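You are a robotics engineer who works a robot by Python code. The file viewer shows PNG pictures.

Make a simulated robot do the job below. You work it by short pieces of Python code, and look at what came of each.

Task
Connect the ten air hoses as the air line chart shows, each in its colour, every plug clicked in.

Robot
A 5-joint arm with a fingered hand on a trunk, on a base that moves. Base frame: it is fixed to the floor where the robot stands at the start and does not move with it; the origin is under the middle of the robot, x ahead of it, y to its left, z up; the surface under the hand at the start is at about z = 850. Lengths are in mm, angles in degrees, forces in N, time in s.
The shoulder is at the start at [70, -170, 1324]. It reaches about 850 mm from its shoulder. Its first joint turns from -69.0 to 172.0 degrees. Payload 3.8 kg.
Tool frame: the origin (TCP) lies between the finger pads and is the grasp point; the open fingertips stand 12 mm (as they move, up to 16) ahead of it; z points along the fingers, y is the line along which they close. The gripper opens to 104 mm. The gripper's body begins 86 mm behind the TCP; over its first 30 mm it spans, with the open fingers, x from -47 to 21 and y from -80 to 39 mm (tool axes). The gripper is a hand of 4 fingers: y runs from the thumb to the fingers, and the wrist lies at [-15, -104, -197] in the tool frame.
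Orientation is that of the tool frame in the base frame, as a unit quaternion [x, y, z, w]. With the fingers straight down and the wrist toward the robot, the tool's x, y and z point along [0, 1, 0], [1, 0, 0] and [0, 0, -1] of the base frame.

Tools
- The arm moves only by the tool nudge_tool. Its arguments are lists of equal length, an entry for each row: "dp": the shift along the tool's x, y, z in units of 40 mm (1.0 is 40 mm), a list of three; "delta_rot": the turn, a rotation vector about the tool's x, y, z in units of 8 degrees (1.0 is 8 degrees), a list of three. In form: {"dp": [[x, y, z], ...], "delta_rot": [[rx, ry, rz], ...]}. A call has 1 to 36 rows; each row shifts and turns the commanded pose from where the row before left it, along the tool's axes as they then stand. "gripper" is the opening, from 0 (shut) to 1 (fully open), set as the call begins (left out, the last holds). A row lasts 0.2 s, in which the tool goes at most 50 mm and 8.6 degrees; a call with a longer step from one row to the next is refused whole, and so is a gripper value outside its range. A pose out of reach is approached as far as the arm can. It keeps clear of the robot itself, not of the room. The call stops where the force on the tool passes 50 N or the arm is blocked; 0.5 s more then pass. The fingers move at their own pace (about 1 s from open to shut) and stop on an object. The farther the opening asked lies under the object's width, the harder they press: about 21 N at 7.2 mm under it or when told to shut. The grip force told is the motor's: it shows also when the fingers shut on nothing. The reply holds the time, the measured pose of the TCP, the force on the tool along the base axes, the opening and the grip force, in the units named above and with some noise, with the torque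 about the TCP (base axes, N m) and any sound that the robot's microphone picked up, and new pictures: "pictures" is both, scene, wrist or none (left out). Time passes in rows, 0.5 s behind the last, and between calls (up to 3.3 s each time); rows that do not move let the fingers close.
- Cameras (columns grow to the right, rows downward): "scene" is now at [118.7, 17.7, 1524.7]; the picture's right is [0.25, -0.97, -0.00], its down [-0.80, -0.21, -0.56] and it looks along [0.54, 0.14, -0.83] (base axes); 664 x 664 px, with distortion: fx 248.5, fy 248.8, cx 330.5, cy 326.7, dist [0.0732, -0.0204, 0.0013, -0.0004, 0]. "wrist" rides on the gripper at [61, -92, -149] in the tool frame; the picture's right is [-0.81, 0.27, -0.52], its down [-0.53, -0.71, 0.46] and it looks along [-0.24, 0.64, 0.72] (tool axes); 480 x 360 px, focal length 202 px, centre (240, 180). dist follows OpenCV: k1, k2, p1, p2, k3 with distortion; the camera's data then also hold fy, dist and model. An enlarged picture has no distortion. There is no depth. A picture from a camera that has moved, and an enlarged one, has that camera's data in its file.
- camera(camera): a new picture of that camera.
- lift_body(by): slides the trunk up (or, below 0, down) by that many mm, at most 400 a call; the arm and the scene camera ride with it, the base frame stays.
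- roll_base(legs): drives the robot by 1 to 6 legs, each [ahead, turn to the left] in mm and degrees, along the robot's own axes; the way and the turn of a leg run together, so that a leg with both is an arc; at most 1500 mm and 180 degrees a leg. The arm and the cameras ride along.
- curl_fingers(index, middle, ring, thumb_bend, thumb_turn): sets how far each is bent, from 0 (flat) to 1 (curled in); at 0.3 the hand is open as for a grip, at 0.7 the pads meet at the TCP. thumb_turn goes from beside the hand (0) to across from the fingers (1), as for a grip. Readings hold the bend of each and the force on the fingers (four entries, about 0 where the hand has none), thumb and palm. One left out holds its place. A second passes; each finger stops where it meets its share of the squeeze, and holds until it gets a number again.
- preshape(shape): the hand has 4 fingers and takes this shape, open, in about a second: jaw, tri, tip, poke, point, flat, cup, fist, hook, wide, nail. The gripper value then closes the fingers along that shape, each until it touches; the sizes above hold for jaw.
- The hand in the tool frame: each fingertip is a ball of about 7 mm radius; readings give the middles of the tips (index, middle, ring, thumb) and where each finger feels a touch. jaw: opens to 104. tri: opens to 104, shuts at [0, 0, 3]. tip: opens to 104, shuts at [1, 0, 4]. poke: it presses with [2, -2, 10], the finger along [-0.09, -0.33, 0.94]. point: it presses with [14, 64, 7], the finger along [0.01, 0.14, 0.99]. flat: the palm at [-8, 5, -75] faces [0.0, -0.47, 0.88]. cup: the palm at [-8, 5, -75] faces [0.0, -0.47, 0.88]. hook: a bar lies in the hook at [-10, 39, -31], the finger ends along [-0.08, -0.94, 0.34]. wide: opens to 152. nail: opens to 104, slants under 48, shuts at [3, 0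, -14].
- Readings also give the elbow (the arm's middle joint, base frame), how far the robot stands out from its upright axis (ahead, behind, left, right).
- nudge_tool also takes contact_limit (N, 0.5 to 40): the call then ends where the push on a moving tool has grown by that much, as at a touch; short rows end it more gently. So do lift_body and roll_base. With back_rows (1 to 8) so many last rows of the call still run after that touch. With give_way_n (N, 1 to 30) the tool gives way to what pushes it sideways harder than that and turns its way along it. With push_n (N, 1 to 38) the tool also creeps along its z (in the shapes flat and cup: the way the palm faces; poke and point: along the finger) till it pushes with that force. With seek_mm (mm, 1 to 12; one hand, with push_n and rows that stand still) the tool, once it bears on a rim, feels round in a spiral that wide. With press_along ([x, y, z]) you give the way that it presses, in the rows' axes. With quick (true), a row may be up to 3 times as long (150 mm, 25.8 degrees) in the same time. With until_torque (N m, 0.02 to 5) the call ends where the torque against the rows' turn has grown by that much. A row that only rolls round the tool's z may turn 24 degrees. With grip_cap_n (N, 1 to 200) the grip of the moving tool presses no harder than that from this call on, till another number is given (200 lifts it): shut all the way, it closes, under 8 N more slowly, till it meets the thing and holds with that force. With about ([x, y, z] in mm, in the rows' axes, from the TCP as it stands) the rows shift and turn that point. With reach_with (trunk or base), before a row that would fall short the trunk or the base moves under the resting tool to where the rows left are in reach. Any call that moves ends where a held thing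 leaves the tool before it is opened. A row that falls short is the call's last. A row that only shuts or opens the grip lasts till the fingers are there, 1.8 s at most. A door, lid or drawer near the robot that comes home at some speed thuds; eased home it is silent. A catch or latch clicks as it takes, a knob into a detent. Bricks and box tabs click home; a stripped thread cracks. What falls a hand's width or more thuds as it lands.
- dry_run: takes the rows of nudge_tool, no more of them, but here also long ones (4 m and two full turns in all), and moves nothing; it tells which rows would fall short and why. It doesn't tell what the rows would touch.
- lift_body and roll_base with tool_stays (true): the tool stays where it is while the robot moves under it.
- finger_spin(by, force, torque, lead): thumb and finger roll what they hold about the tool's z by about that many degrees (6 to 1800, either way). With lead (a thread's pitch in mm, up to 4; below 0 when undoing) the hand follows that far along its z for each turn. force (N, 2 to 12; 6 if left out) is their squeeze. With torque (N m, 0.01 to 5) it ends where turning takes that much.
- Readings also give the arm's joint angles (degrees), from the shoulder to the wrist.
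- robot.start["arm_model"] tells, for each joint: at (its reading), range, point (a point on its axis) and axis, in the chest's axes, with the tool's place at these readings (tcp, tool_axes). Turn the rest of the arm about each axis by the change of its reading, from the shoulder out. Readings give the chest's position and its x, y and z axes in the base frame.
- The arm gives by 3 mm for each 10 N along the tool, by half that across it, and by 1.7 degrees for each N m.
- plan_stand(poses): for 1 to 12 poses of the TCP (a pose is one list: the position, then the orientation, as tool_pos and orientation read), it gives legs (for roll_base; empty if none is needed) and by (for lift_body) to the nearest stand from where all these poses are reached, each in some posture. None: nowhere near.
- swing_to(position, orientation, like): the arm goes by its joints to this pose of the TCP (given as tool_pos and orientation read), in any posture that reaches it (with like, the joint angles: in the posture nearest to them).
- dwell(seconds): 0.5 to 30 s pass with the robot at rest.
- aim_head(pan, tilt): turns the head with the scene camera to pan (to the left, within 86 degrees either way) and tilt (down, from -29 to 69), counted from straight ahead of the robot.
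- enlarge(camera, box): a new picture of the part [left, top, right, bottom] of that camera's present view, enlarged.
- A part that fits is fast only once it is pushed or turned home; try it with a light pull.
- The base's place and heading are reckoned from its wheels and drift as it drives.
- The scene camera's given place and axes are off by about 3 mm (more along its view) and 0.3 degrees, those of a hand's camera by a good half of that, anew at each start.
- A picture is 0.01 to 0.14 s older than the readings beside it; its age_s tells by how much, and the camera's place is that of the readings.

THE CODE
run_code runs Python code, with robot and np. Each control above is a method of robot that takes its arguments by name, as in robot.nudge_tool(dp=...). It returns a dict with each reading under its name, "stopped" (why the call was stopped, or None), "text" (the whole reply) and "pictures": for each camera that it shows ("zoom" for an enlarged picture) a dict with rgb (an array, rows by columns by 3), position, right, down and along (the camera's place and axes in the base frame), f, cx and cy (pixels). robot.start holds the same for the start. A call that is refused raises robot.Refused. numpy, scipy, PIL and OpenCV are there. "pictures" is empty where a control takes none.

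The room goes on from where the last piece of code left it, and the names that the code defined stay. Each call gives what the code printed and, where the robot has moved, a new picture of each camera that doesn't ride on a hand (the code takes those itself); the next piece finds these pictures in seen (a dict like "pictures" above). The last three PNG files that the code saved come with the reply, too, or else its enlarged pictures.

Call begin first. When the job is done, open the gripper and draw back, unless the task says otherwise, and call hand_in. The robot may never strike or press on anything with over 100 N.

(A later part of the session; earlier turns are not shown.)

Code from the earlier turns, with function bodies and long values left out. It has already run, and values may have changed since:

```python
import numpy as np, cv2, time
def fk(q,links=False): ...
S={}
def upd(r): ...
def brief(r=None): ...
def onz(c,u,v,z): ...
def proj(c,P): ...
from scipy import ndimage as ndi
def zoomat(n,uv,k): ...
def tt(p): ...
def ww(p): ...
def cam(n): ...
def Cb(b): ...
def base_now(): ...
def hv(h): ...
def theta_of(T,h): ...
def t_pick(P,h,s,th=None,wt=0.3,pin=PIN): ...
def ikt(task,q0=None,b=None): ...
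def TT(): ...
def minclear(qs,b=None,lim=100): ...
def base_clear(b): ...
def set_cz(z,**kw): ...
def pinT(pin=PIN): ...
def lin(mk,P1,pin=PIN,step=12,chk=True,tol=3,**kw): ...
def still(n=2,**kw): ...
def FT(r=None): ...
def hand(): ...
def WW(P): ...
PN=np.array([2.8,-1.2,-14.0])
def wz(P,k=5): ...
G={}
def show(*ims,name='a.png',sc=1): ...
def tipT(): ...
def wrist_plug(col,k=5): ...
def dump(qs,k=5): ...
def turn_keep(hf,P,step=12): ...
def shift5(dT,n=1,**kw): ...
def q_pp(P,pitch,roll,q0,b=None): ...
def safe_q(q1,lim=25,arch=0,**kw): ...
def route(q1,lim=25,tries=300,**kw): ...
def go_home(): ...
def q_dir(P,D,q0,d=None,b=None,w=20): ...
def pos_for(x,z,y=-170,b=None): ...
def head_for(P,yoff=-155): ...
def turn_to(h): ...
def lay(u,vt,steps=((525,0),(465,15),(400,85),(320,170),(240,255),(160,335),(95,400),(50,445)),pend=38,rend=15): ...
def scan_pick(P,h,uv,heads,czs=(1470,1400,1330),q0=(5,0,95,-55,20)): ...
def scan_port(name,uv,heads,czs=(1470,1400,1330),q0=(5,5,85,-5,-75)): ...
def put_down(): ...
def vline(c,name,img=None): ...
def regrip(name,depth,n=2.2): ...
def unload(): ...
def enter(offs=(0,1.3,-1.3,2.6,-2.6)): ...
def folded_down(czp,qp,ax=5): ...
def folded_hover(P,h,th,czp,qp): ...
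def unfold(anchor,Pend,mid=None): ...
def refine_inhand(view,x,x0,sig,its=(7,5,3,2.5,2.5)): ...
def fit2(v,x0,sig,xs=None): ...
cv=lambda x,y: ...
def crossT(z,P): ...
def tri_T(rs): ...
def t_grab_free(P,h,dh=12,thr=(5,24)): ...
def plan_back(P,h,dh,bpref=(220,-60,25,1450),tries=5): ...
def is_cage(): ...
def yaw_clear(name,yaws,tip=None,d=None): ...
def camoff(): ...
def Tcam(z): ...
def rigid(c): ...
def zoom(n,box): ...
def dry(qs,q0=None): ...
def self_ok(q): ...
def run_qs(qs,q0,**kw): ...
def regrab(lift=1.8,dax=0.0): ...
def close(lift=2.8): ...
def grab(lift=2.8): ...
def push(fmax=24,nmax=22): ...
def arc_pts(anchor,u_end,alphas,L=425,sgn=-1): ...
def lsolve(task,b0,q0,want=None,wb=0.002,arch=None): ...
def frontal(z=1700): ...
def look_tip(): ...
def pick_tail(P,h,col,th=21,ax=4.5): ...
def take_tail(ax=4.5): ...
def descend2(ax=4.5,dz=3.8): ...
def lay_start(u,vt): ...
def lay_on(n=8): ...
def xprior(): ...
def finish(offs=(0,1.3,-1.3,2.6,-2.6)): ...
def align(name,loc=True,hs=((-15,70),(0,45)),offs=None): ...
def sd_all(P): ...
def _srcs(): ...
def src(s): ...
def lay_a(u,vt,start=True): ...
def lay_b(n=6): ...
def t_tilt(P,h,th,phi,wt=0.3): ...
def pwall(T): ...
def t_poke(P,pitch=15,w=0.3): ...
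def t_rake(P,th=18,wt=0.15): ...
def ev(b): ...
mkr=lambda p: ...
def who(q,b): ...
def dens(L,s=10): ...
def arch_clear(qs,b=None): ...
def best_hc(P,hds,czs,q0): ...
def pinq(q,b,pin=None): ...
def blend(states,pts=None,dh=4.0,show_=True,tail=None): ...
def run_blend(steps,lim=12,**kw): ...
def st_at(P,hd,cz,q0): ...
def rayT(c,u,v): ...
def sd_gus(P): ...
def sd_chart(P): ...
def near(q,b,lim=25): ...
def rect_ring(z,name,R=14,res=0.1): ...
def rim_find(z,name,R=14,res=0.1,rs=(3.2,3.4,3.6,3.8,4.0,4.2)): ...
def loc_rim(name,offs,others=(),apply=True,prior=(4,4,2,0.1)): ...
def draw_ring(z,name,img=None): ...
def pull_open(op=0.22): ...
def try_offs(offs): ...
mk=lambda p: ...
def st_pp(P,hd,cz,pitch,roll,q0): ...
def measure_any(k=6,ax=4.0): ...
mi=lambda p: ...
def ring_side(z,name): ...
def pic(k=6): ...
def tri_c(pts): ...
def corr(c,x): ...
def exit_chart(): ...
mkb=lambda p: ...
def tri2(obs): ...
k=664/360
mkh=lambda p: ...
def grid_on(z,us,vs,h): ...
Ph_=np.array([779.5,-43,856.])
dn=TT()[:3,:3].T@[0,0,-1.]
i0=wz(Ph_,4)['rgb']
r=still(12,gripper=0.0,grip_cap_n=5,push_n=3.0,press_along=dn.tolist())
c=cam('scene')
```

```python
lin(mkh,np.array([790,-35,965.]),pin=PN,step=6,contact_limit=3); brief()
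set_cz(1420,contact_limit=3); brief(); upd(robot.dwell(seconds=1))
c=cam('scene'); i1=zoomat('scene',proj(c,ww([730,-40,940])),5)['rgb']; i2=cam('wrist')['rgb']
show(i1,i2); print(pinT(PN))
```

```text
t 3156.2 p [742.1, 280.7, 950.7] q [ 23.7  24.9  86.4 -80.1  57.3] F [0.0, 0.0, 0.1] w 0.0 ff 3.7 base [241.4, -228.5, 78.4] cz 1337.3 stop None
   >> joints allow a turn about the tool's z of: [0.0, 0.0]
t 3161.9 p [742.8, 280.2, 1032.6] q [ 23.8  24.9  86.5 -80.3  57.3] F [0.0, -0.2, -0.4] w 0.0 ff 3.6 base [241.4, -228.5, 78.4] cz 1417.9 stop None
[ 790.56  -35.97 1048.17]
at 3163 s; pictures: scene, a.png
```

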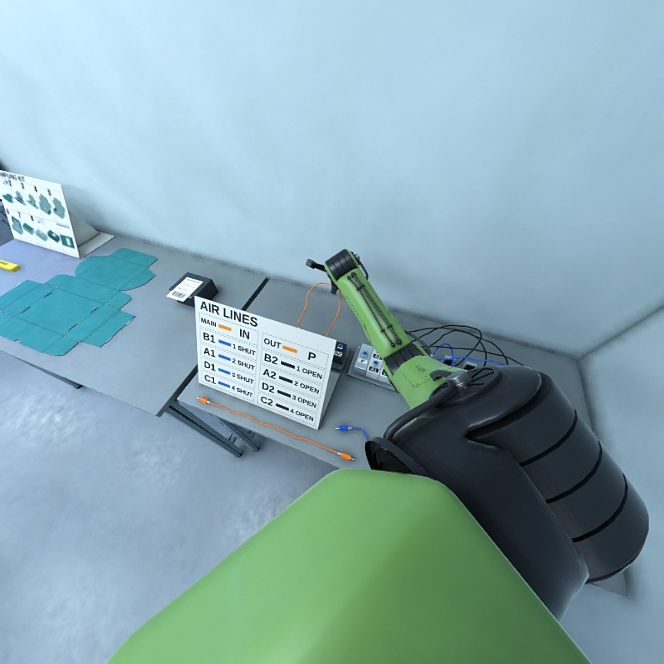

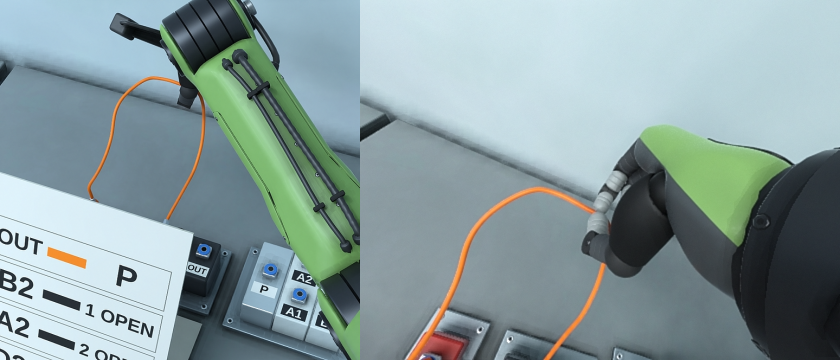

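```python
set_cz(1478,contact_limit=3); brief(); upd(robot.dwell(seconds=1))
c=cam('scene'); i1=zoomat('scene',proj(c,ww([730,-40,940])),5)['rgb']
lin(mkh,np.array([820,-25,1115.]),pin=PN,step=6,contact_limit=3); brief(); upd(robot.dwell(seconds=1))
c=cam('scene'); ZS=zoomat('scene',proj(c,ww([750,-40,960])),5); WB=cam('wrist'); show(i1,ZS['rgb'],WB['rgb']); print(pinT(PN))
```

```text
t 3167.3 p [742.3, 280.5, 1093.1] q [ 23.8  25.   86.7 -80.5  57.2] F [0.4, -0.7, -0.6] w 0.0 ff 3.9 base [241.4, -228.5, 78.4] cz 1476.9 stop None
t 3170.8 p [763.5, 300.9, 1098.6] q [ 29.5  25.   78.5 -78.   54.5] F [-1.9, -0.2, -2.8] w 0.0 ff 7.1 base [241.4, -228.5, 78.4] cz 1476.9 stop stopped in row 6: the force on the tool changed by as much as was asked; the commanded pose now lies on the row's line, as far along as the tool got
   >> joints allow a turn about the tool's z of: [0.0, 0.0] | stopped in row 6: the force on the tool changed by as much as was asked; the commanded pose now lies on the row's line, as far along as the tool got
[ 817.42  -26.15 1113.47]
at 3172 s; pictures: scene, a.png
```

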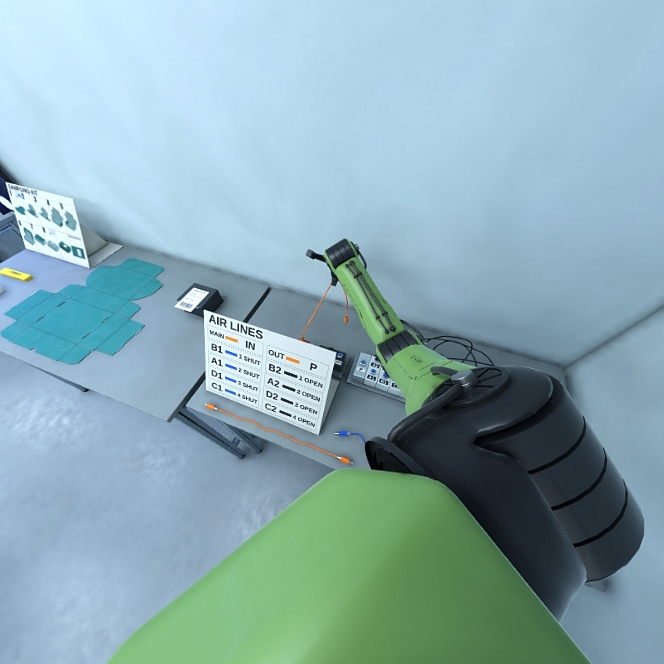

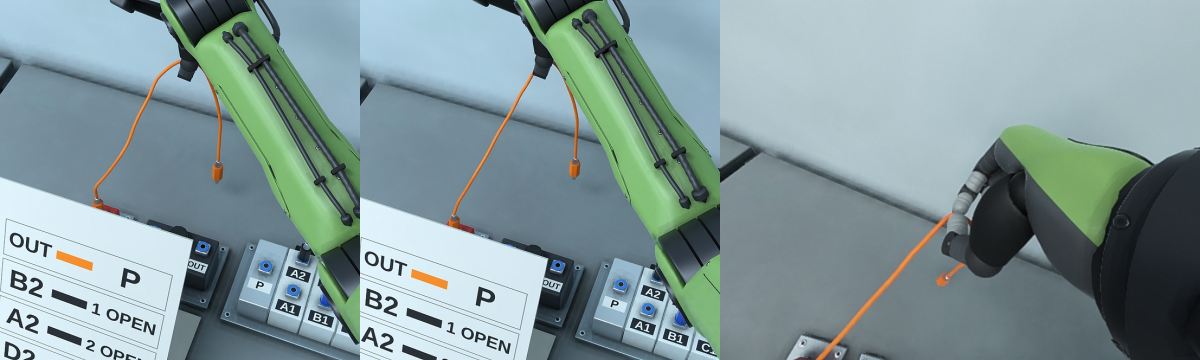

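```python
print(tri2([(WB,(223,281)),(ZS,(215*k,170*k))]))
lin(mkh,np.array([803,35,1100.]),pin=PN,step=6); upd(robot.dwell(seconds=1.5)); print(FT(),minclear([S['q']]))
c=cam('scene'); ZS=zoomat('scene',proj(c,ww([760,0,960])),5); WB=cam('wrist'); show(ZS['rgb'],WB['rgb']); print(pinT(PN))
```

```text
(array([810.7, -73.6, 922.1]), 0.5)
[ 0.14  0.23 -0.36] {'arm-chart': 83, 'hand-wall': 90}
[ 803.78   35.34 1100.87]
at 3176 s; pictures: scene, a.png
```

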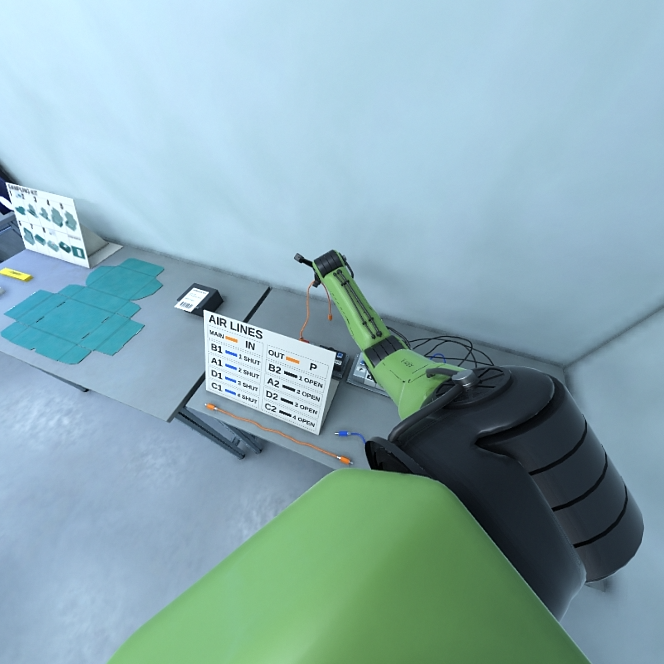

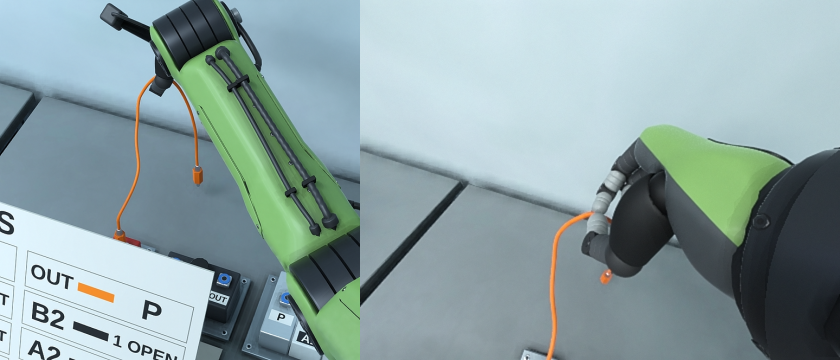

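```python
lin(mkh,np.array([800,58,1100.]),pin=PN,step=6); upd(robot.dwell(seconds=1.5))
set_cz(1478-33,contact_limit=3); print(pinT(PN))
path_=[(800,35,1059),(800,8,1047),(800,-18,1030),(800,-42,1008)]
for P_ in path_: lin(mkh,np.array(P_,float),pin=PN,step=5)
still(2); c=cam('scene'); ZS=zoomat('scene',proj(c,ww([780,-10,900])),6); WB=cam('wrist'); show(ZS['rgb'],WB['rgb']); print(pinT(PN),FT(),minclear([S['q']]))
```

```text
[ 800.15   57.93 1068.24]
[ 800.06  -41.42 1007.85] [-0.   -0.31  0.2 ] {'arm-chart': 56, 'hand-wall': 94}
at 3189 s; pictures: scene, a.png
```

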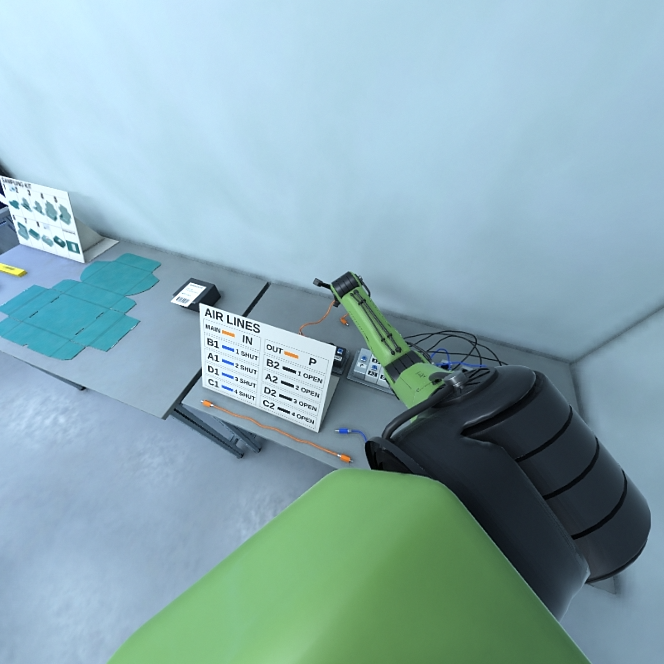

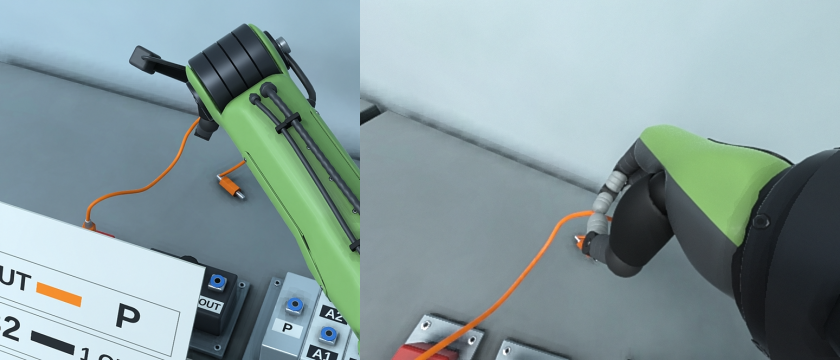

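```python
lin(mkh,np.array([802,-10,1080.]),pin=PN,step=6)
lin(mkh,np.array([802,70,1092.]),pin=PN,step=6); upd(robot.dwell(seconds=2)); print(minclear([S['q']]))
c=cam('scene'); ZS=zoomat('scene',proj(c,ww([795,25,890])),10); WB=wz(np.array([795,25,890.]),4); show(ZS['rgb'],WB['rgb']); print(pinT(PN))
```

```text
{'arm-chart': 56, 'hand-wall': 91}
[ 801.77   69.98 1092.85]
at 3198 s; pictures: scene, a.png
```

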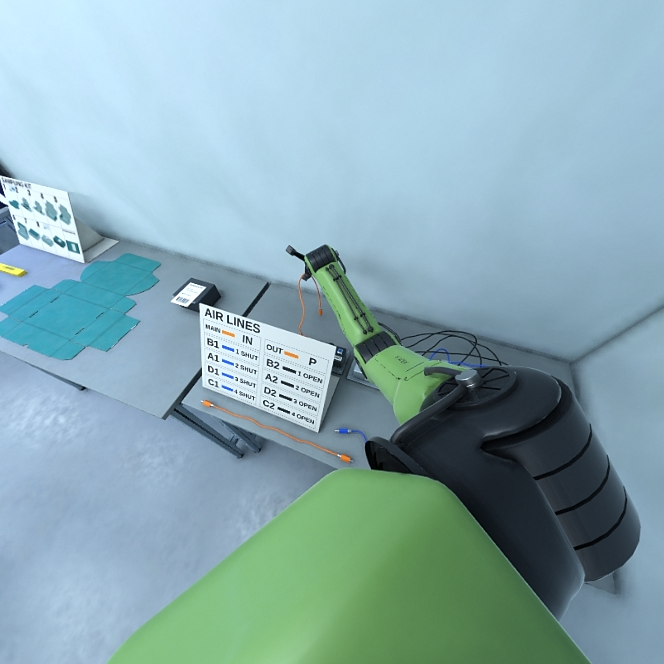

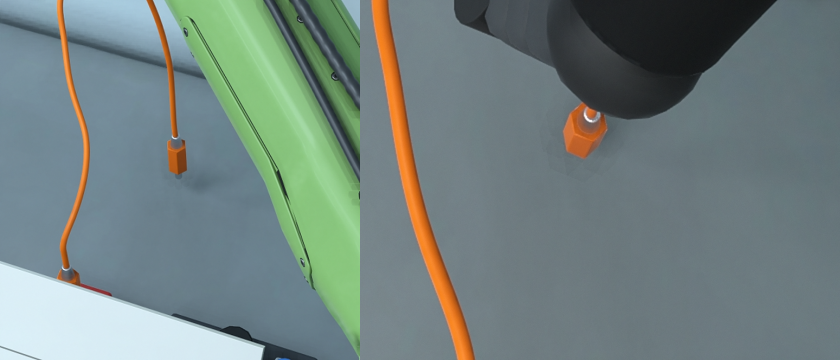

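```python
Pc,er=tri2([(WB,(225,131)),(ZS,(177*k,157*k))]); Pj,er2=tri2([(WB,(232,113)),(ZS,(175*k,135*k))]); print(Pc,er,Pj,er2)
gap=Pc[2]-26-850; P0=pinT(PN); print('gap',gap)
lin(mkh,P0+[0,0,-(gap-6)],pin=PN,step=3); P0=pinT(PN)
for dv,dz in ((-25,-7),(-50,-15),(-72,-27)):
    lin(mkh,P0+[0,dv,dz],pin=PN,step=4)
still(2); c=cam('scene'); ZS=zoomat('scene',proj(c,ww([790,-10,890])),8); WB=wz(np.array([795,-15,870.]),3); show(ZS['rgb'],WB['rgb']); print(pinT(PN))
```

```text
[808.3  34.4 898.4] 0.5 [808.2  34.9 922.7] 0.5
gap 22.399999999999977
[ 800.23   -4.12 1047.97]
at 3206 s; pictures: scene, a.png
```

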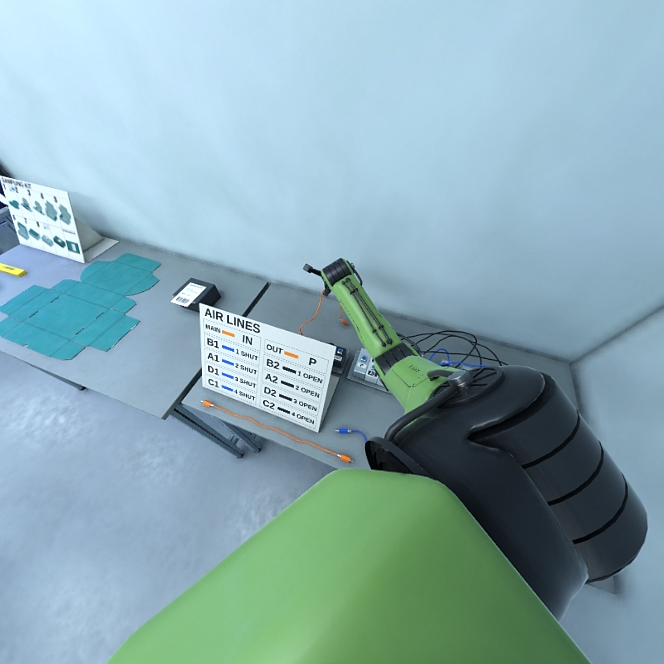

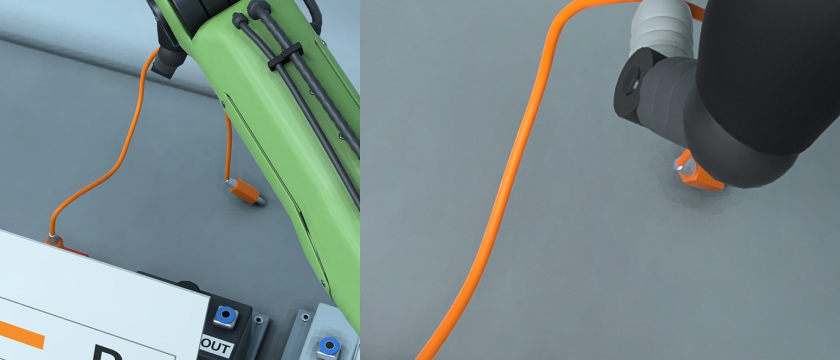

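```python
P0=pinT(PN); z0=P0[2]-6
for P_ in ((780,40),(775,72),(795,90),(815,80),(818,55),(815,15),(815,-12)):
    lin(mkh,np.array([P_[0],P_[1],z0]),pin=PN,step=4)
    if P_ in ((795,90),(818,55)):
        still(1); c=cam('scene'); G['i%d'%P_[1]]=zoomat('scene',proj(c,ww([800,20,880])),8)['rgb']
still(2); c=cam('scene'); ZS=zoomat('scene',proj(c,ww([800,-10,880])),8); WB=wz(np.array([815,-20,870.]),3); show(G['i90'],G['i55'],ZS['rgb'],WB['rgb']); print(pinT(PN),FT())
```

```text
[ 816.78  -12.01 1041.51] [ 0.23  0.01 -0.28]
at 3223 s; pictures: scene, a.png
```

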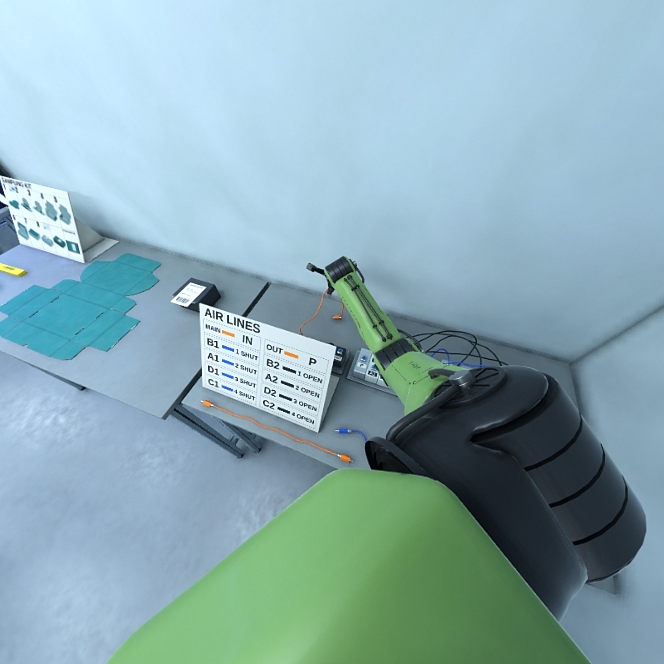

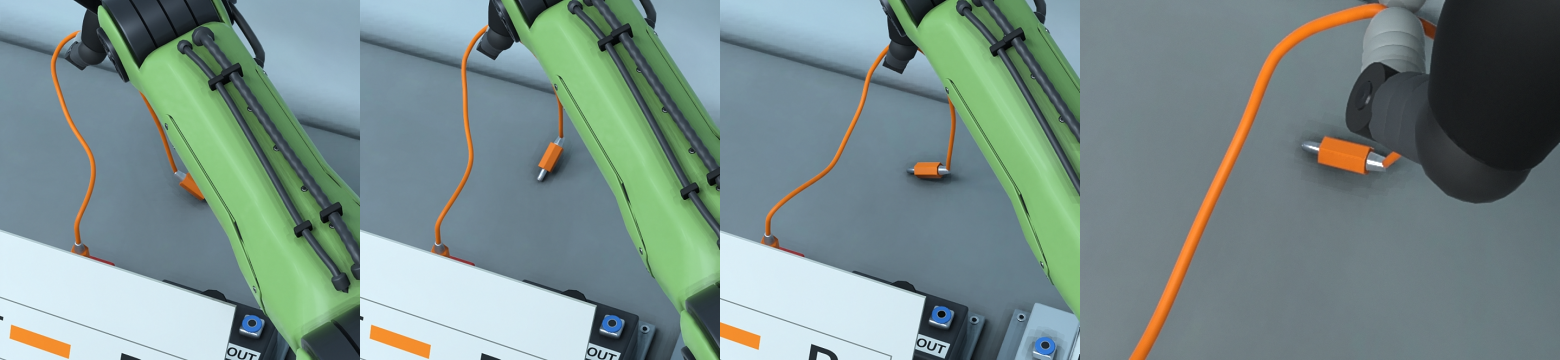

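```python
b=base_now()
for P_,cz in (((817,-45,1022),1440),((816,-75,990),1410),((812,-95,950),1375),((805,-105,912),1340),((798,-105,882),1315)):
    b=base_now(); dz=b[3]-cz; Pm=np.array(P_,float)+[0,0,dz]
    P1=pinT(PN)
    for f in (0.5,1.0):
        lin(mkh,np.r_[P1[:2]+(Pm[:2]-P1[:2])*f,pinT(PN)[2]+(Pm[2]-P1[2])*0.5],pin=PN,step=5,contact_limit=3)
        set_cz(b[3]-dz*f,contact_limit=3)
    print(pinT(PN).round(0),FT(),minclear([S['q']],lim=60),round(arch_clear([S['q']])))
c=cam('scene'); i0=zoomat('scene',proj(c,ww([800,-50,880])),7)['rgb']; show(i0,cam('wrist')['rgb'])
```

```text
[ 817.  -46. 1023.] [-1.69 -0.14  0.  ] {} 65
[814. -73. 993.] [ 0.84 -0.58 -1.1 ] {} 35
[810. -95. 945.] [-0.68  0.95  0.2 ] {'arm-chart': 59} 0
[ 804. -106.  913.] [0.18 0.68 0.4 ] {'hand-table': 54} -21
[ 800. -105.  881.] [-0.54  0.01 -0.3 ] {'hand-table': 24, 'hand-blocks': 54} -16
at 3246 s; pictures: scene, a.png
```

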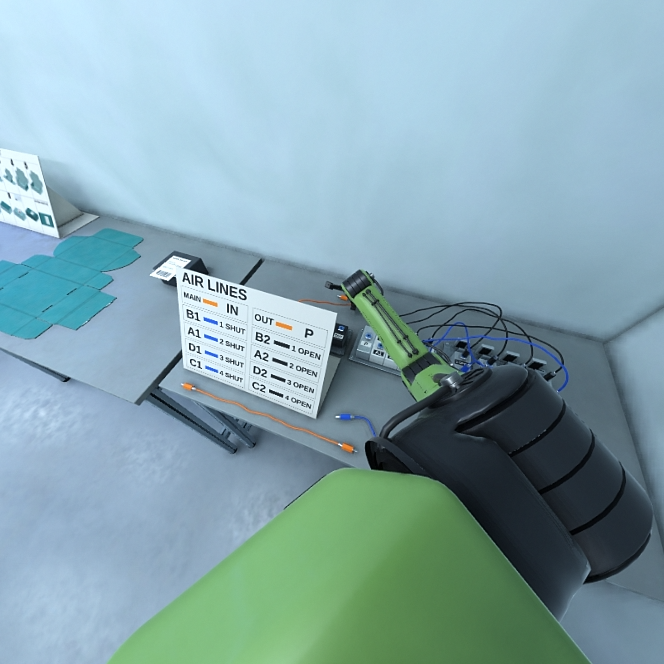

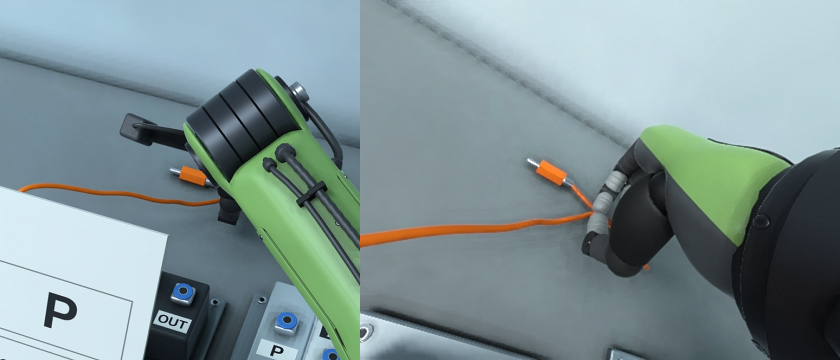

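```python
still(6,gripper=0.3); hand()
lin(mkh,pinT(PN)+[3,10,45],pin=PN,step=6,contact_limit=3); set_cz(1400,contact_limit=4); still(2)
c=cam('scene'); ZS=zoomat('scene',proj(c,ww([790,-70,870])),6); WB=cam('wrist')
G.update(P=np.array([822,-52,856.5]),h=85)
try: im=wrist_plug('orange',4)
except Exception as ex: print(ex); im=WB['rgb']
show(ZS['rgb'],WB['rgb'],im); print(pinT(PN))
```

```text
w 30.4 ff 0.0 fF [0.0, 0.1, 0.1, 0.0, 0.1, 0.1] tips [1.5, 22.9, -12.6] [1.1, -23.7, -15.9]
wrist plug [813.2  -52.61 856.5 ] 66.0 0.07 moved [-8.8  -0.61  0.  ]
plug not found
[ 800.    -94.86 1009.3 ]
at 3257 s; pictures: scene, a.png
```

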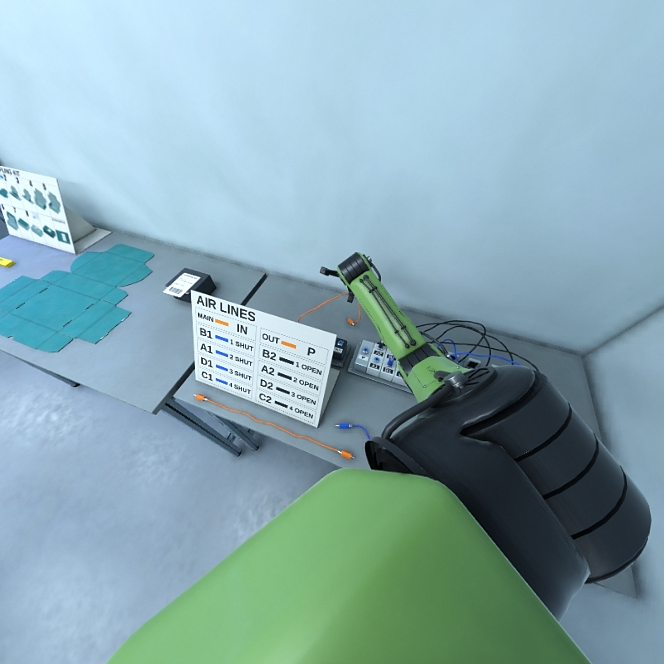

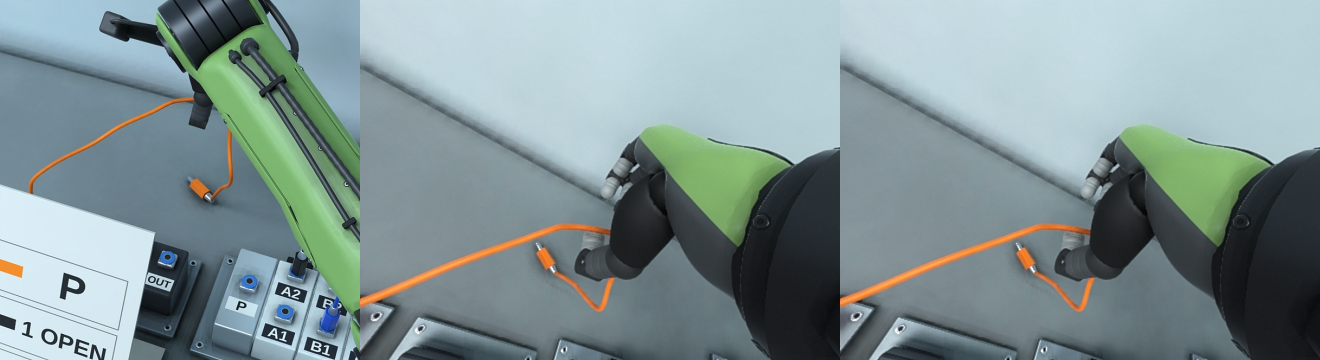

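```python
still(12,gripper=0.0,grip_cap_n=7); hand()
lin(mkh,np.array([800,-50,1040.]),pin=PN,step=5,contact_limit=3); set_cz(1445,contact_limit=3); print(pinT(PN),FT())
lin(mkh,np.array([790,60,1088.]),pin=PN,step=5,contact_limit=3); upd(robot.dwell(seconds=2))
c=cam('scene'); ZS=zoomat('scene',proj(c,ww([780,25,940])),5); WB=cam('wrist'); show(ZS['rgb'],WB['rgb']); print(pinT(PN),FT())
```

```text
w 0.0 ff 7.1 fF [0.0, 0.0, 0.0, 0.1, 0.0, 0.0] tips [4.4, 3.7, -13.0] [1.9, -6.0, -14.8]
[ 801.95  -49.64 1090.04] [-0.81  0.13 -0.6 ]
[ 790.82   59.65 1088.35] [-0.03  0.18 -0.13]
at 3276 s; pictures: scene, a.png
```

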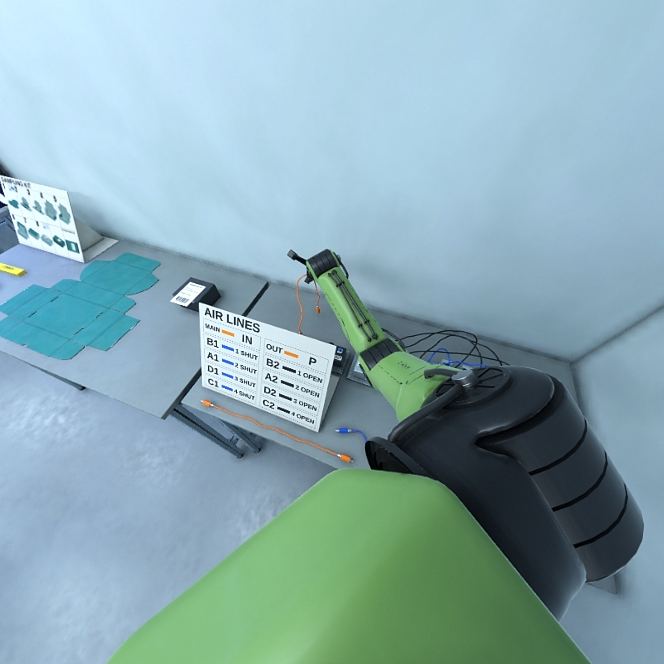

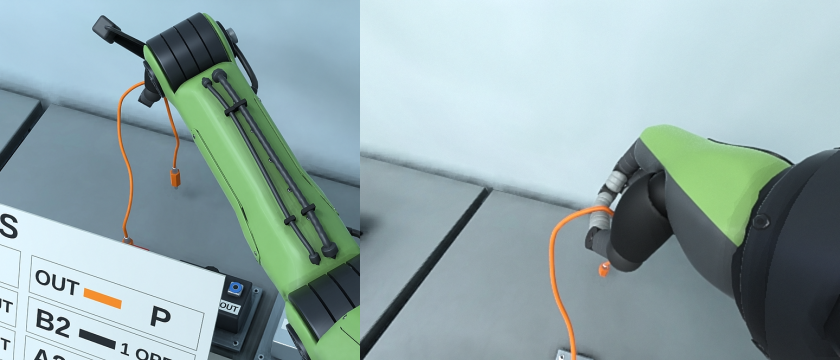

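```python
Pc,er=tri2([(WB,(243,269)),(ZS,(175*k,178*k))]); P0=pinT(PN); off=Pc-P0; print(Pc,er,off)
z0=P0[2]-(Pc[2]+24-880)
def Jmove(u_,v_,z_=None,st=4): lin(mkh,np.array([u_-off[0],v_-off[1],z0 if z_ is None else z_]),pin=PN,step=st,contact_limit=3)
Jmove(790,40,z0+20); Jmove(785,60)
for uv in ((790,88),(808,98),(824,85),(826,60),(822,25),(820,5)): Jmove(*uv)
still(2); c=cam('scene'); ZS=zoomat('scene',proj(c,ww([800,10,880])),8); WB=wz(np.array([815,20,870.]),3); show(ZS['rgb'],WB['rgb']); print(pinT(PN),FT(),minclear([S['q']]))
```

```text
[806.9  45.  904. ] 0.2 [  16.08  -14.65 -184.35]
Traceback (most recent call last):
  File "code408", line 5, in <module>
    for uv in ((790,88),(808,98),(824,85),(826,60),(822,25),(820,5)): Jmove(*uv)
                                                                      ~~~~~^^^^^
  File "code408", line 3, in Jmove
    def Jmove(u_,v_,z_=None,st=4): lin(mkh,np.array([u_-off[0],v_-off[1],z0 if z_ is None else z_]),pin=PN,step=st,contact_limit=3)
                                   ~~~^^^^^^^^^^^^^^^^^^^^^^^^^^^^^^^^^^^^^^^^^^^^^^^^^^^^^^^^^^^^^^^^^^^^^^^^^^^^^^^^^^^^^^^^^^^^^
RuntimeError: not clear {'arm-chart': 6, 'hand-chart': 95, 'self': 82}
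at 3282 s; pictures: scene
```

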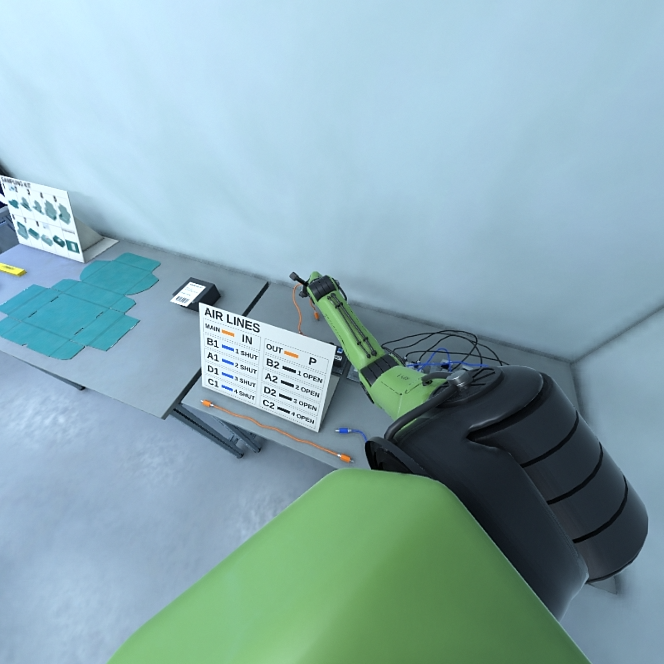

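```python
print(minclear([S['q']]))
for uv in ((805,66),(828,62),(836,45),(830,20),(826,0)): Jmove(*uv)
still(2); c=cam('scene'); ZS=zoomat('scene',proj(c,ww([800,10,880])),8); WB=wz(np.array([815,20,870.]),3); show(ZS['rgb'],WB['rgb']); print(pinT(PN),FT(),minclear([S['q']]))
```

```text
{'arm-chart': 14, 'hand-chart': 94, 'self': 86}
[ 808.23   15.39 1040.38] [ 0.17  0.07 -0.16] {'arm-chart': 53, 'hand-wall': 84}
at 3294 s; pictures: scene, a.png
```

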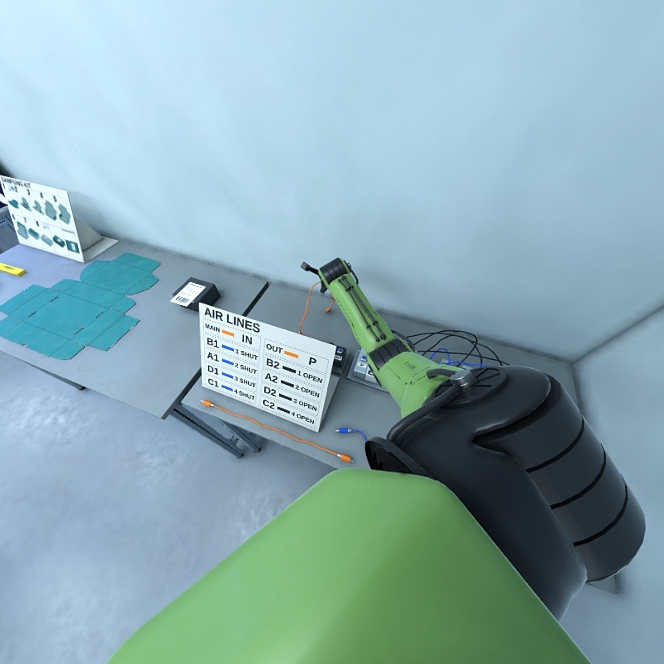

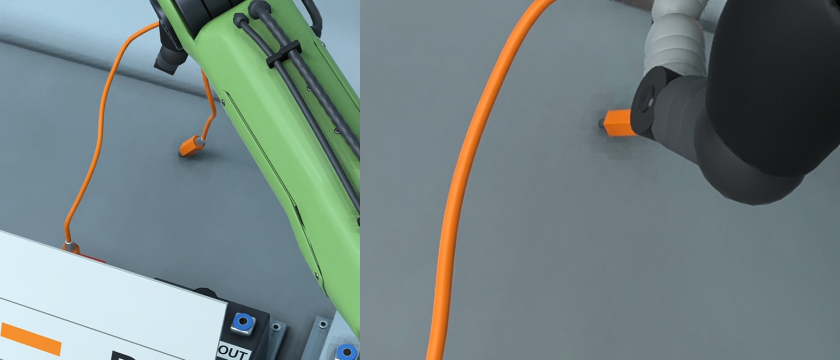

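```python
for P_,cz in (((808,-18,1020),1440),((808,-48,988),1410),((805,-68,950),1375),((800,-78,912),1340),((796,-80,882),1315)):
    b=base_now(); dz=b[3]-cz; Pm=np.array(P_,float)+[0,0,dz]
    P1=pinT(PN)
    for f in (0.5,1.0):
        lin(mkh,np.r_[P1[:2]+(Pm[:2]-P1[:2])*f,pinT(PN)[2]+(Pm[2]-P1[2])*0.5],pin=PN,step=5,contact_limit=3)
        set_cz(b[3]-dz*f,contact_limit=3)
print(pinT(PN).round(0),FT(),minclear([S['q']],lim=60),round(arch_clear([S['q']])))
i0=cam('wrist')['rgb']
for g in (0.3,0.5,0.75): still(4,gripper=g)
hand(); print(S['r'].get('touch'),FT())
show(i0,cam('wrist')['rgb'])
```

```text
[796. -79. 880.] [-0.47 -0.34  0.5 ] {'hand-table': 22, 'hand-blocks': 50} -5
w 78.7 ff 0.1 fF [0.0, 0.0, 0.0, 0.1, 0.0, 0.0] tips [-0.1, 46.5, 4.2] [0.4, -47.5, 3.0]
None [0.01 0.12 0.06]
at 3327 s; pictures: scene, a.png
```

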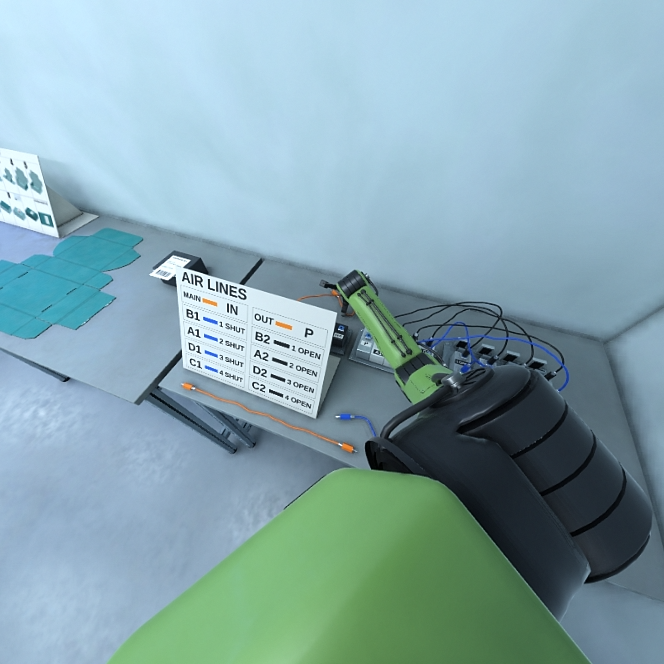

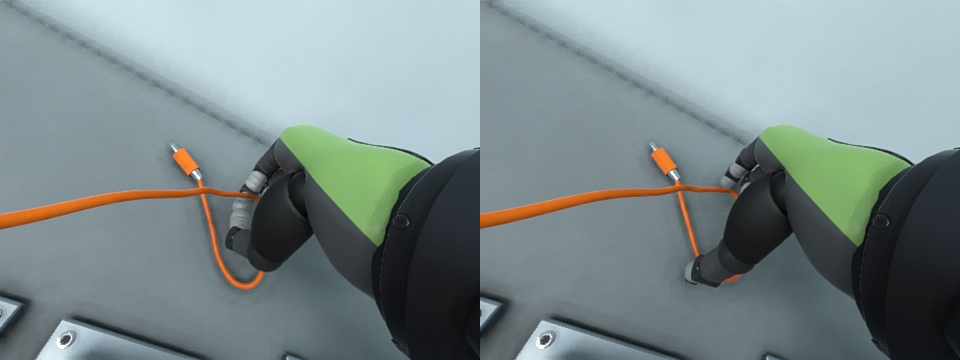

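```python
lin(mkh,pinT(PN)+[0,-3,40],pin=PN,step=4,contact_limit=3,chk=False); i0=cam('wrist')['rgb']
set_cz(1400,contact_limit=4); still(4,gripper=0.24)
c=cam('scene'); ZS=zoomat('scene',proj(c,ww([780,-40,870])),6); WB=cam('wrist')
show(i0,ZS['rgb'],WB['rgb']); print(pinT(PN))
```

```text
[ 796.36  -82.68 1006.47]
at 3338 s; pictures: scene, a.png
```

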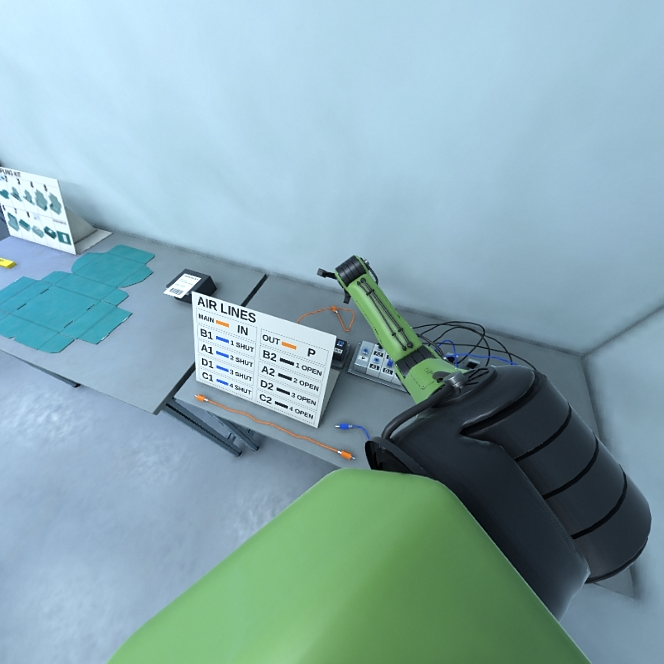

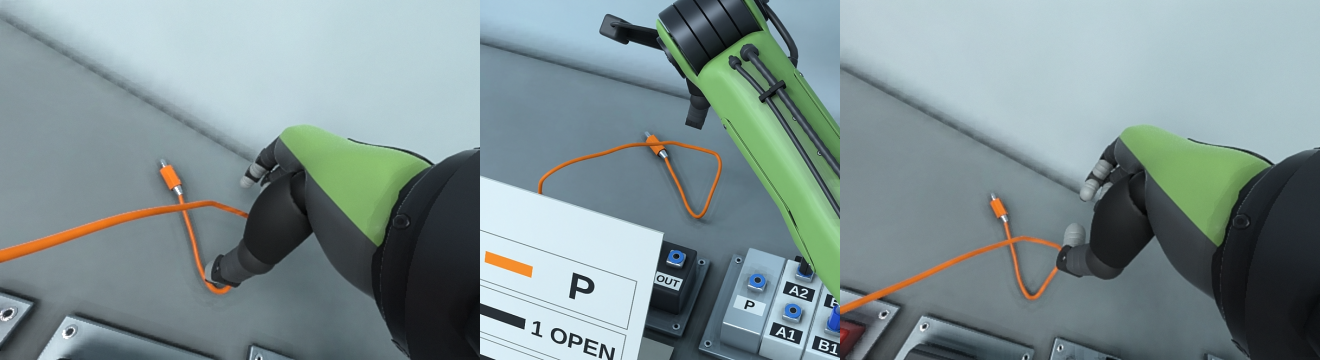

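```python
G.update(P=tt(onz(WB,997-840,207,856.5)),h=58); im=wrist_plug('orange',4)
for pw,ps in (((1020-840,239),(640-480,146)),((940-840,262),(590-480,156))):
    print(tri2([(WB,pw),(ZS,(ps[0]*k,ps[1]*k))]))
# curve matching: strand points from the wrist view against the scene view
def hose_mask(z,col='orange'):
    a=z['rgb'].astype(np.float32); return ((a[...,0]-a[...,2])>60)
Ms=hose_mask(ZS); Ds=ndi.distance_transform_edt(~Ms)
for pw in ((100,262),(140,246),(180,239),(205,243)):
    o_,d_=rayT(WB,*pw); ts=np.arange(100,380,1.); Pp_=o_+ts[:,None]*d_; Pp_=Pp_[Pp_[:,2]>853]; uv=proj(ZS,WW(Pp_)); ok=(uv>0).all(1)&(uv<663).all(1)
    dd=Ds[uv[ok,1].astype(int),uv[ok,0].astype(int)]; print(pw,Pp_[ok][dd<0.5][::4].round(0).tolist())
show(im)
```

```text
wrist plug [836.52 -14.75 856.5 ] 52.0 0.58 moved [-0.62 -3.95 -0.39]
(array([761.5, -38.5, 958.9]), 17.0)
(array([733.1,  10.4, 940.3]), 13.5)
(100, 262) [[735.0, -6.0, 961.0], [735.0, -5.0, 957.0], [736.0, -4.0, 953.0]]
(140, 246) [[758.0, -24.0, 951.0], [759.0, -23.0, 947.0]]
(180, 239) [[780.0, -53.0, 941.0], [781.0, -53.0, 938.0], [783.0, -53.0, 934.0]]
(205, 243) [[790.0, -80.0, 931.0], [792.0, -81.0, 927.0], [793.0, -81.0, 924.0]]
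at 3338 s; pictures: a.png
```

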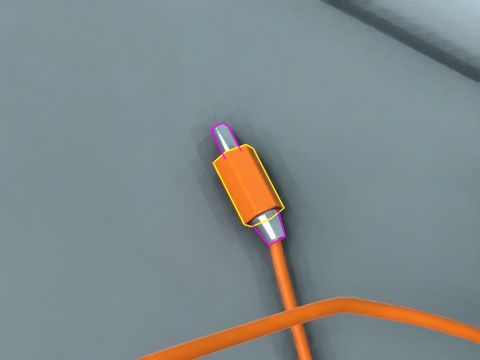

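```python
for hh in (76,82,88):
  for hd_,cz in ((55,1350),(55,1300),(55,1250),(60,1300),(60,1250)):
    b=base_now(); b[2:]=hd_,cz; q,e=ikt(t_pick(np.array([834,-18,859.]),hh,1,18,wt=0.01,pin=PN),S['q'],b)
    print(hh,hd_,cz,q.round(0),'e %.1f th %.0f'%(e,theta_of(Cb(b)@fk(q),hh)),minclear([q],b,lim=60),round(arch_clear([q],b)),round(base_clear(b)['chest']))
```

```text
76 55 1350 [ 20.  23.  52. -19.  88.] e 1.6 th 49 {'hand-table': -10, 'arm-blocks': 18, 'hand-blocks': 19} 3 180
76 55 1300 [ 18.  25.  67. -35.  88.] e 0.4 th 45 {'hand-table': -7, 'arm-blocks': 20, 'hand-blocks': 23} -5 130
76 55 1250 [ 23.  25.  76. -59.  79.] e 0.1 th 32 {'hand-table': 0, 'arm-blocks': 26, 'hand-blocks': 47} 3 80
76 60 1300 [ 19.  29.  70. -53.  84.] e 0.1 th 30 {'hand-table': 0, 'arm-blocks': 46, 'hand-blocks': 49} -4 130
76 60 1250 [ 24.  30.  76. -70.  76.] e 0.0 th 21 {'hand-table': 0, 'arm-blocks': 36, 'hand-blocks': 60} 4 81
82 55 1350 [ 26.  22.  54. -39.  70.] e 0.1 th 29 {'hand-table': 0, 'arm-blocks': 57, 'hand-blocks': 56, 'arm-chart': 54} 17 180
82 55 1300 [ 26.  23.  65. -54.  68.] e 0.1 th 24 {'hand-table': 0, 'arm-blocks': 57, 'hand-wall': 60} 9 130
82 55 1250 [ 28.  24.  72. -67.  65.] e 0.0 th 20 {'hand-table': 0, 'arm-blocks': 38, 'hand-wall': 60} 8 80
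82 60 1300 [ 25.  28.  66. -61.  68.] e 0.0 th 17 {'hand-table': 0, 'arm-chart': 56, 'hand-wall': 60} 3 130
82 60 1250 [ 27.  29.  72. -73.  65.] e 0.1 th 13 {'hand-table': 0, 'arm-blocks': 46, 'hand-wall': 59} 13 81
88 55 1350 [ 30.  21.  51. -45.  59.] e 0.0 th 19 {'hand-table': 0, 'arm-chart': 43, 'hand-wall': 59} 28 180
88 55 1300 [ 30.  23.  62. -58.  57.] e 0.0 th 16 {'hand-table': 0, 'arm-chart': 55, 'hand-wall': 59} 12 130
88 55 1250 [ 31.  24.  70. -69.  55.] e 0.0 th 13 {'hand-table': 0, 'arm-blocks': 46, 'hand-wall': 59} 13 80
88 60 1300 [ 27.  28.  63. -63.  59.] e 0.1 th 10 {'hand-table': 0, 'arm-chart': 51, 'hand-wall': 59} 8 130
88 60 1250 [ 29.  29.  70. -74.  56.] e 0.1 th 7 {'hand-table': 0, 'arm-blocks': 49, 'hand-wall': 59} 13 81
at 3338 s; pictures: none, as the robot has not moved
```

```python
mkp=lambda p:t_pick(p,84,1,20,wt=0.01,pin=PN)
Pq=G['P']-hv(G['h'])*2.0
b=base_now(); b[3]=1322; q,e=ikt(mkp(np.array([848,-22,925.])),S['q'],b); safe_q(q,lim=15,gripper=0.27); set_cz(1322,contact_limit=4); brief()
for P_,st in ((Pq+[5,0,32],8),(Pq+[0,0,14],5),(Pq+[0,0,3.5],2.5)):
    lin(mkp,P_,pin=PN,step=st,contact_limit=3,chk=False,tol=4)
    if S['r']['stopped']: brief(); raise RuntimeError('touch')
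still(1); i0=wz(G['P'],4)['rgb']
still(10,gripper=0.0,grip_cap_n=6); hand(); i1=wz(G['P'],4)['rgb']
still(4,gripper=0.24); lin(mkp,pinT(PN)+[0,-14,26],pin=PN,step=5,chk=False); still(2)
G['h']=80; im=wrist_plug('orange'); show(i0,i1,im)
```

```text
t 3344.5 p [788.9, 317.9, 912.9] q [ 31.5  24.9  66.7 -66.1  59.8] F [-0.7, -0.1, -0.1] w 27.9 ff 0.1 base [241.4, -228.5, 78.4] cz 1323.4 stop None
w 10.7 ff 3.8 fF [4.0, 0.1, 0.0, 0.1, 3.6, 0.0] tips [2.4, 12.6, -14.0] [3.0, -13.5, -15.1]
wrist plug [838.53 -15.68 856.5 ] 52.0 0.5 moved [ 2.   -0.93  0.  ]
at 3356 s; pictures: scene, a.png
```

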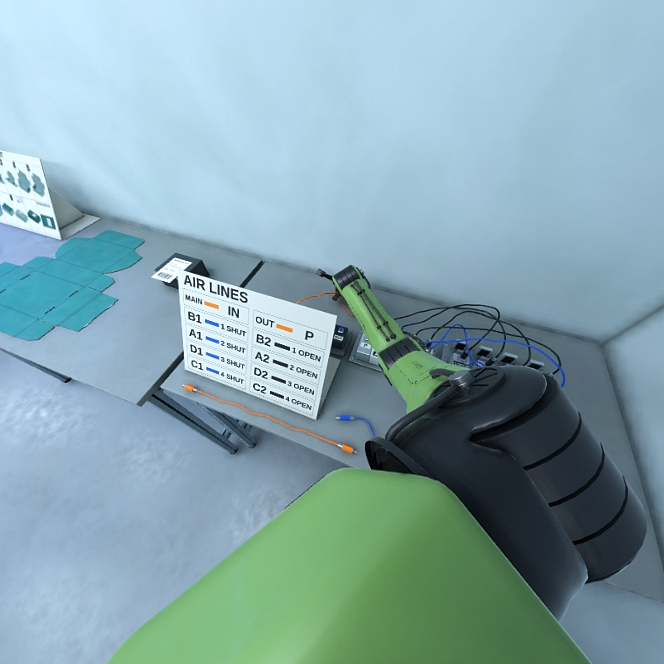

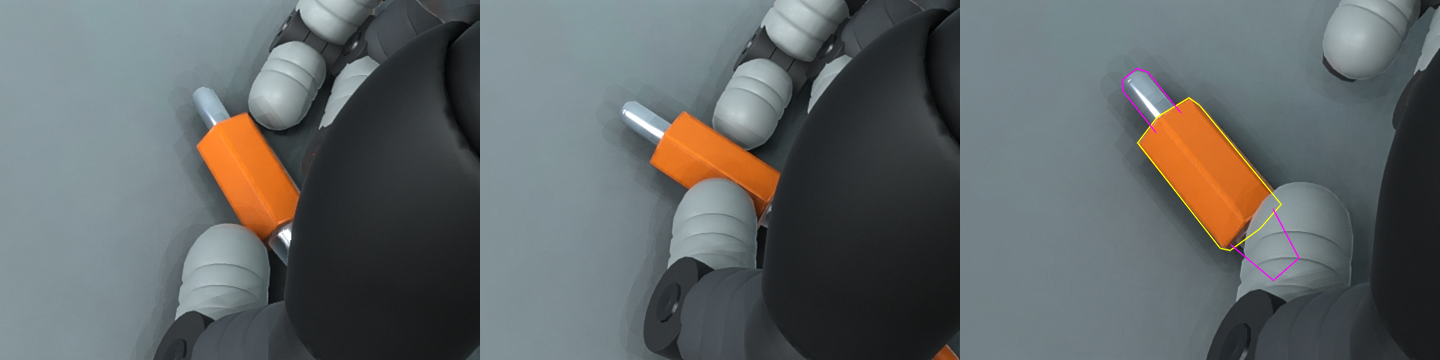

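```python
Pq=G['P']-hv(G['h'])*1.0; Jt=G['P']-hv(G['h'])*26
for P_,st in ((Pq+[0,0,14],5),(Pq+[0,0,3.5],2.5)):
    lin(mkp,P_,pin=PN,step=st,contact_limit=3,chk=False,tol=4,gripper=0.28)
    if S['r']['stopped']: brief(); raise RuntimeError('touch')
still(10,gripper=0.0,grip_cap_n=7); hand()
mkp2=lambda p:t_pick(p,92,1,20,wt=0.01,pin=PN)
Pn=Jt+hv(90)*27+[-2,0,0]
lin(mkp2,np.r_[Pn[:2],861.5],pin=PN,step=3,chk=False,contact_limit=3); still(3); i0=wz(Pn,4)['rgb']
still(4,gripper=0.24); lin(mkp2,pinT(PN)+[0,-14,26],pin=PN,step=5,chk=False); still(2)
G.update(P=Pn.copy(),h=85); im=wrist_plug('orange'); show(i0,im,cam('wrist')['rgb'])
```

```text
w 10.1 ff 4.0 fF [2.8, 0.0, 0.0, 0.0, 2.7, 0.0] tips [1.8, 10.0, -13.5] [3.4, -13.8, -14.7]
wrist plug [825.07  -7.16 856.5 ] 69.2 0.54 moved [4.56 2.   0.  ]
at 3369 s; pictures: scene, a.png
```

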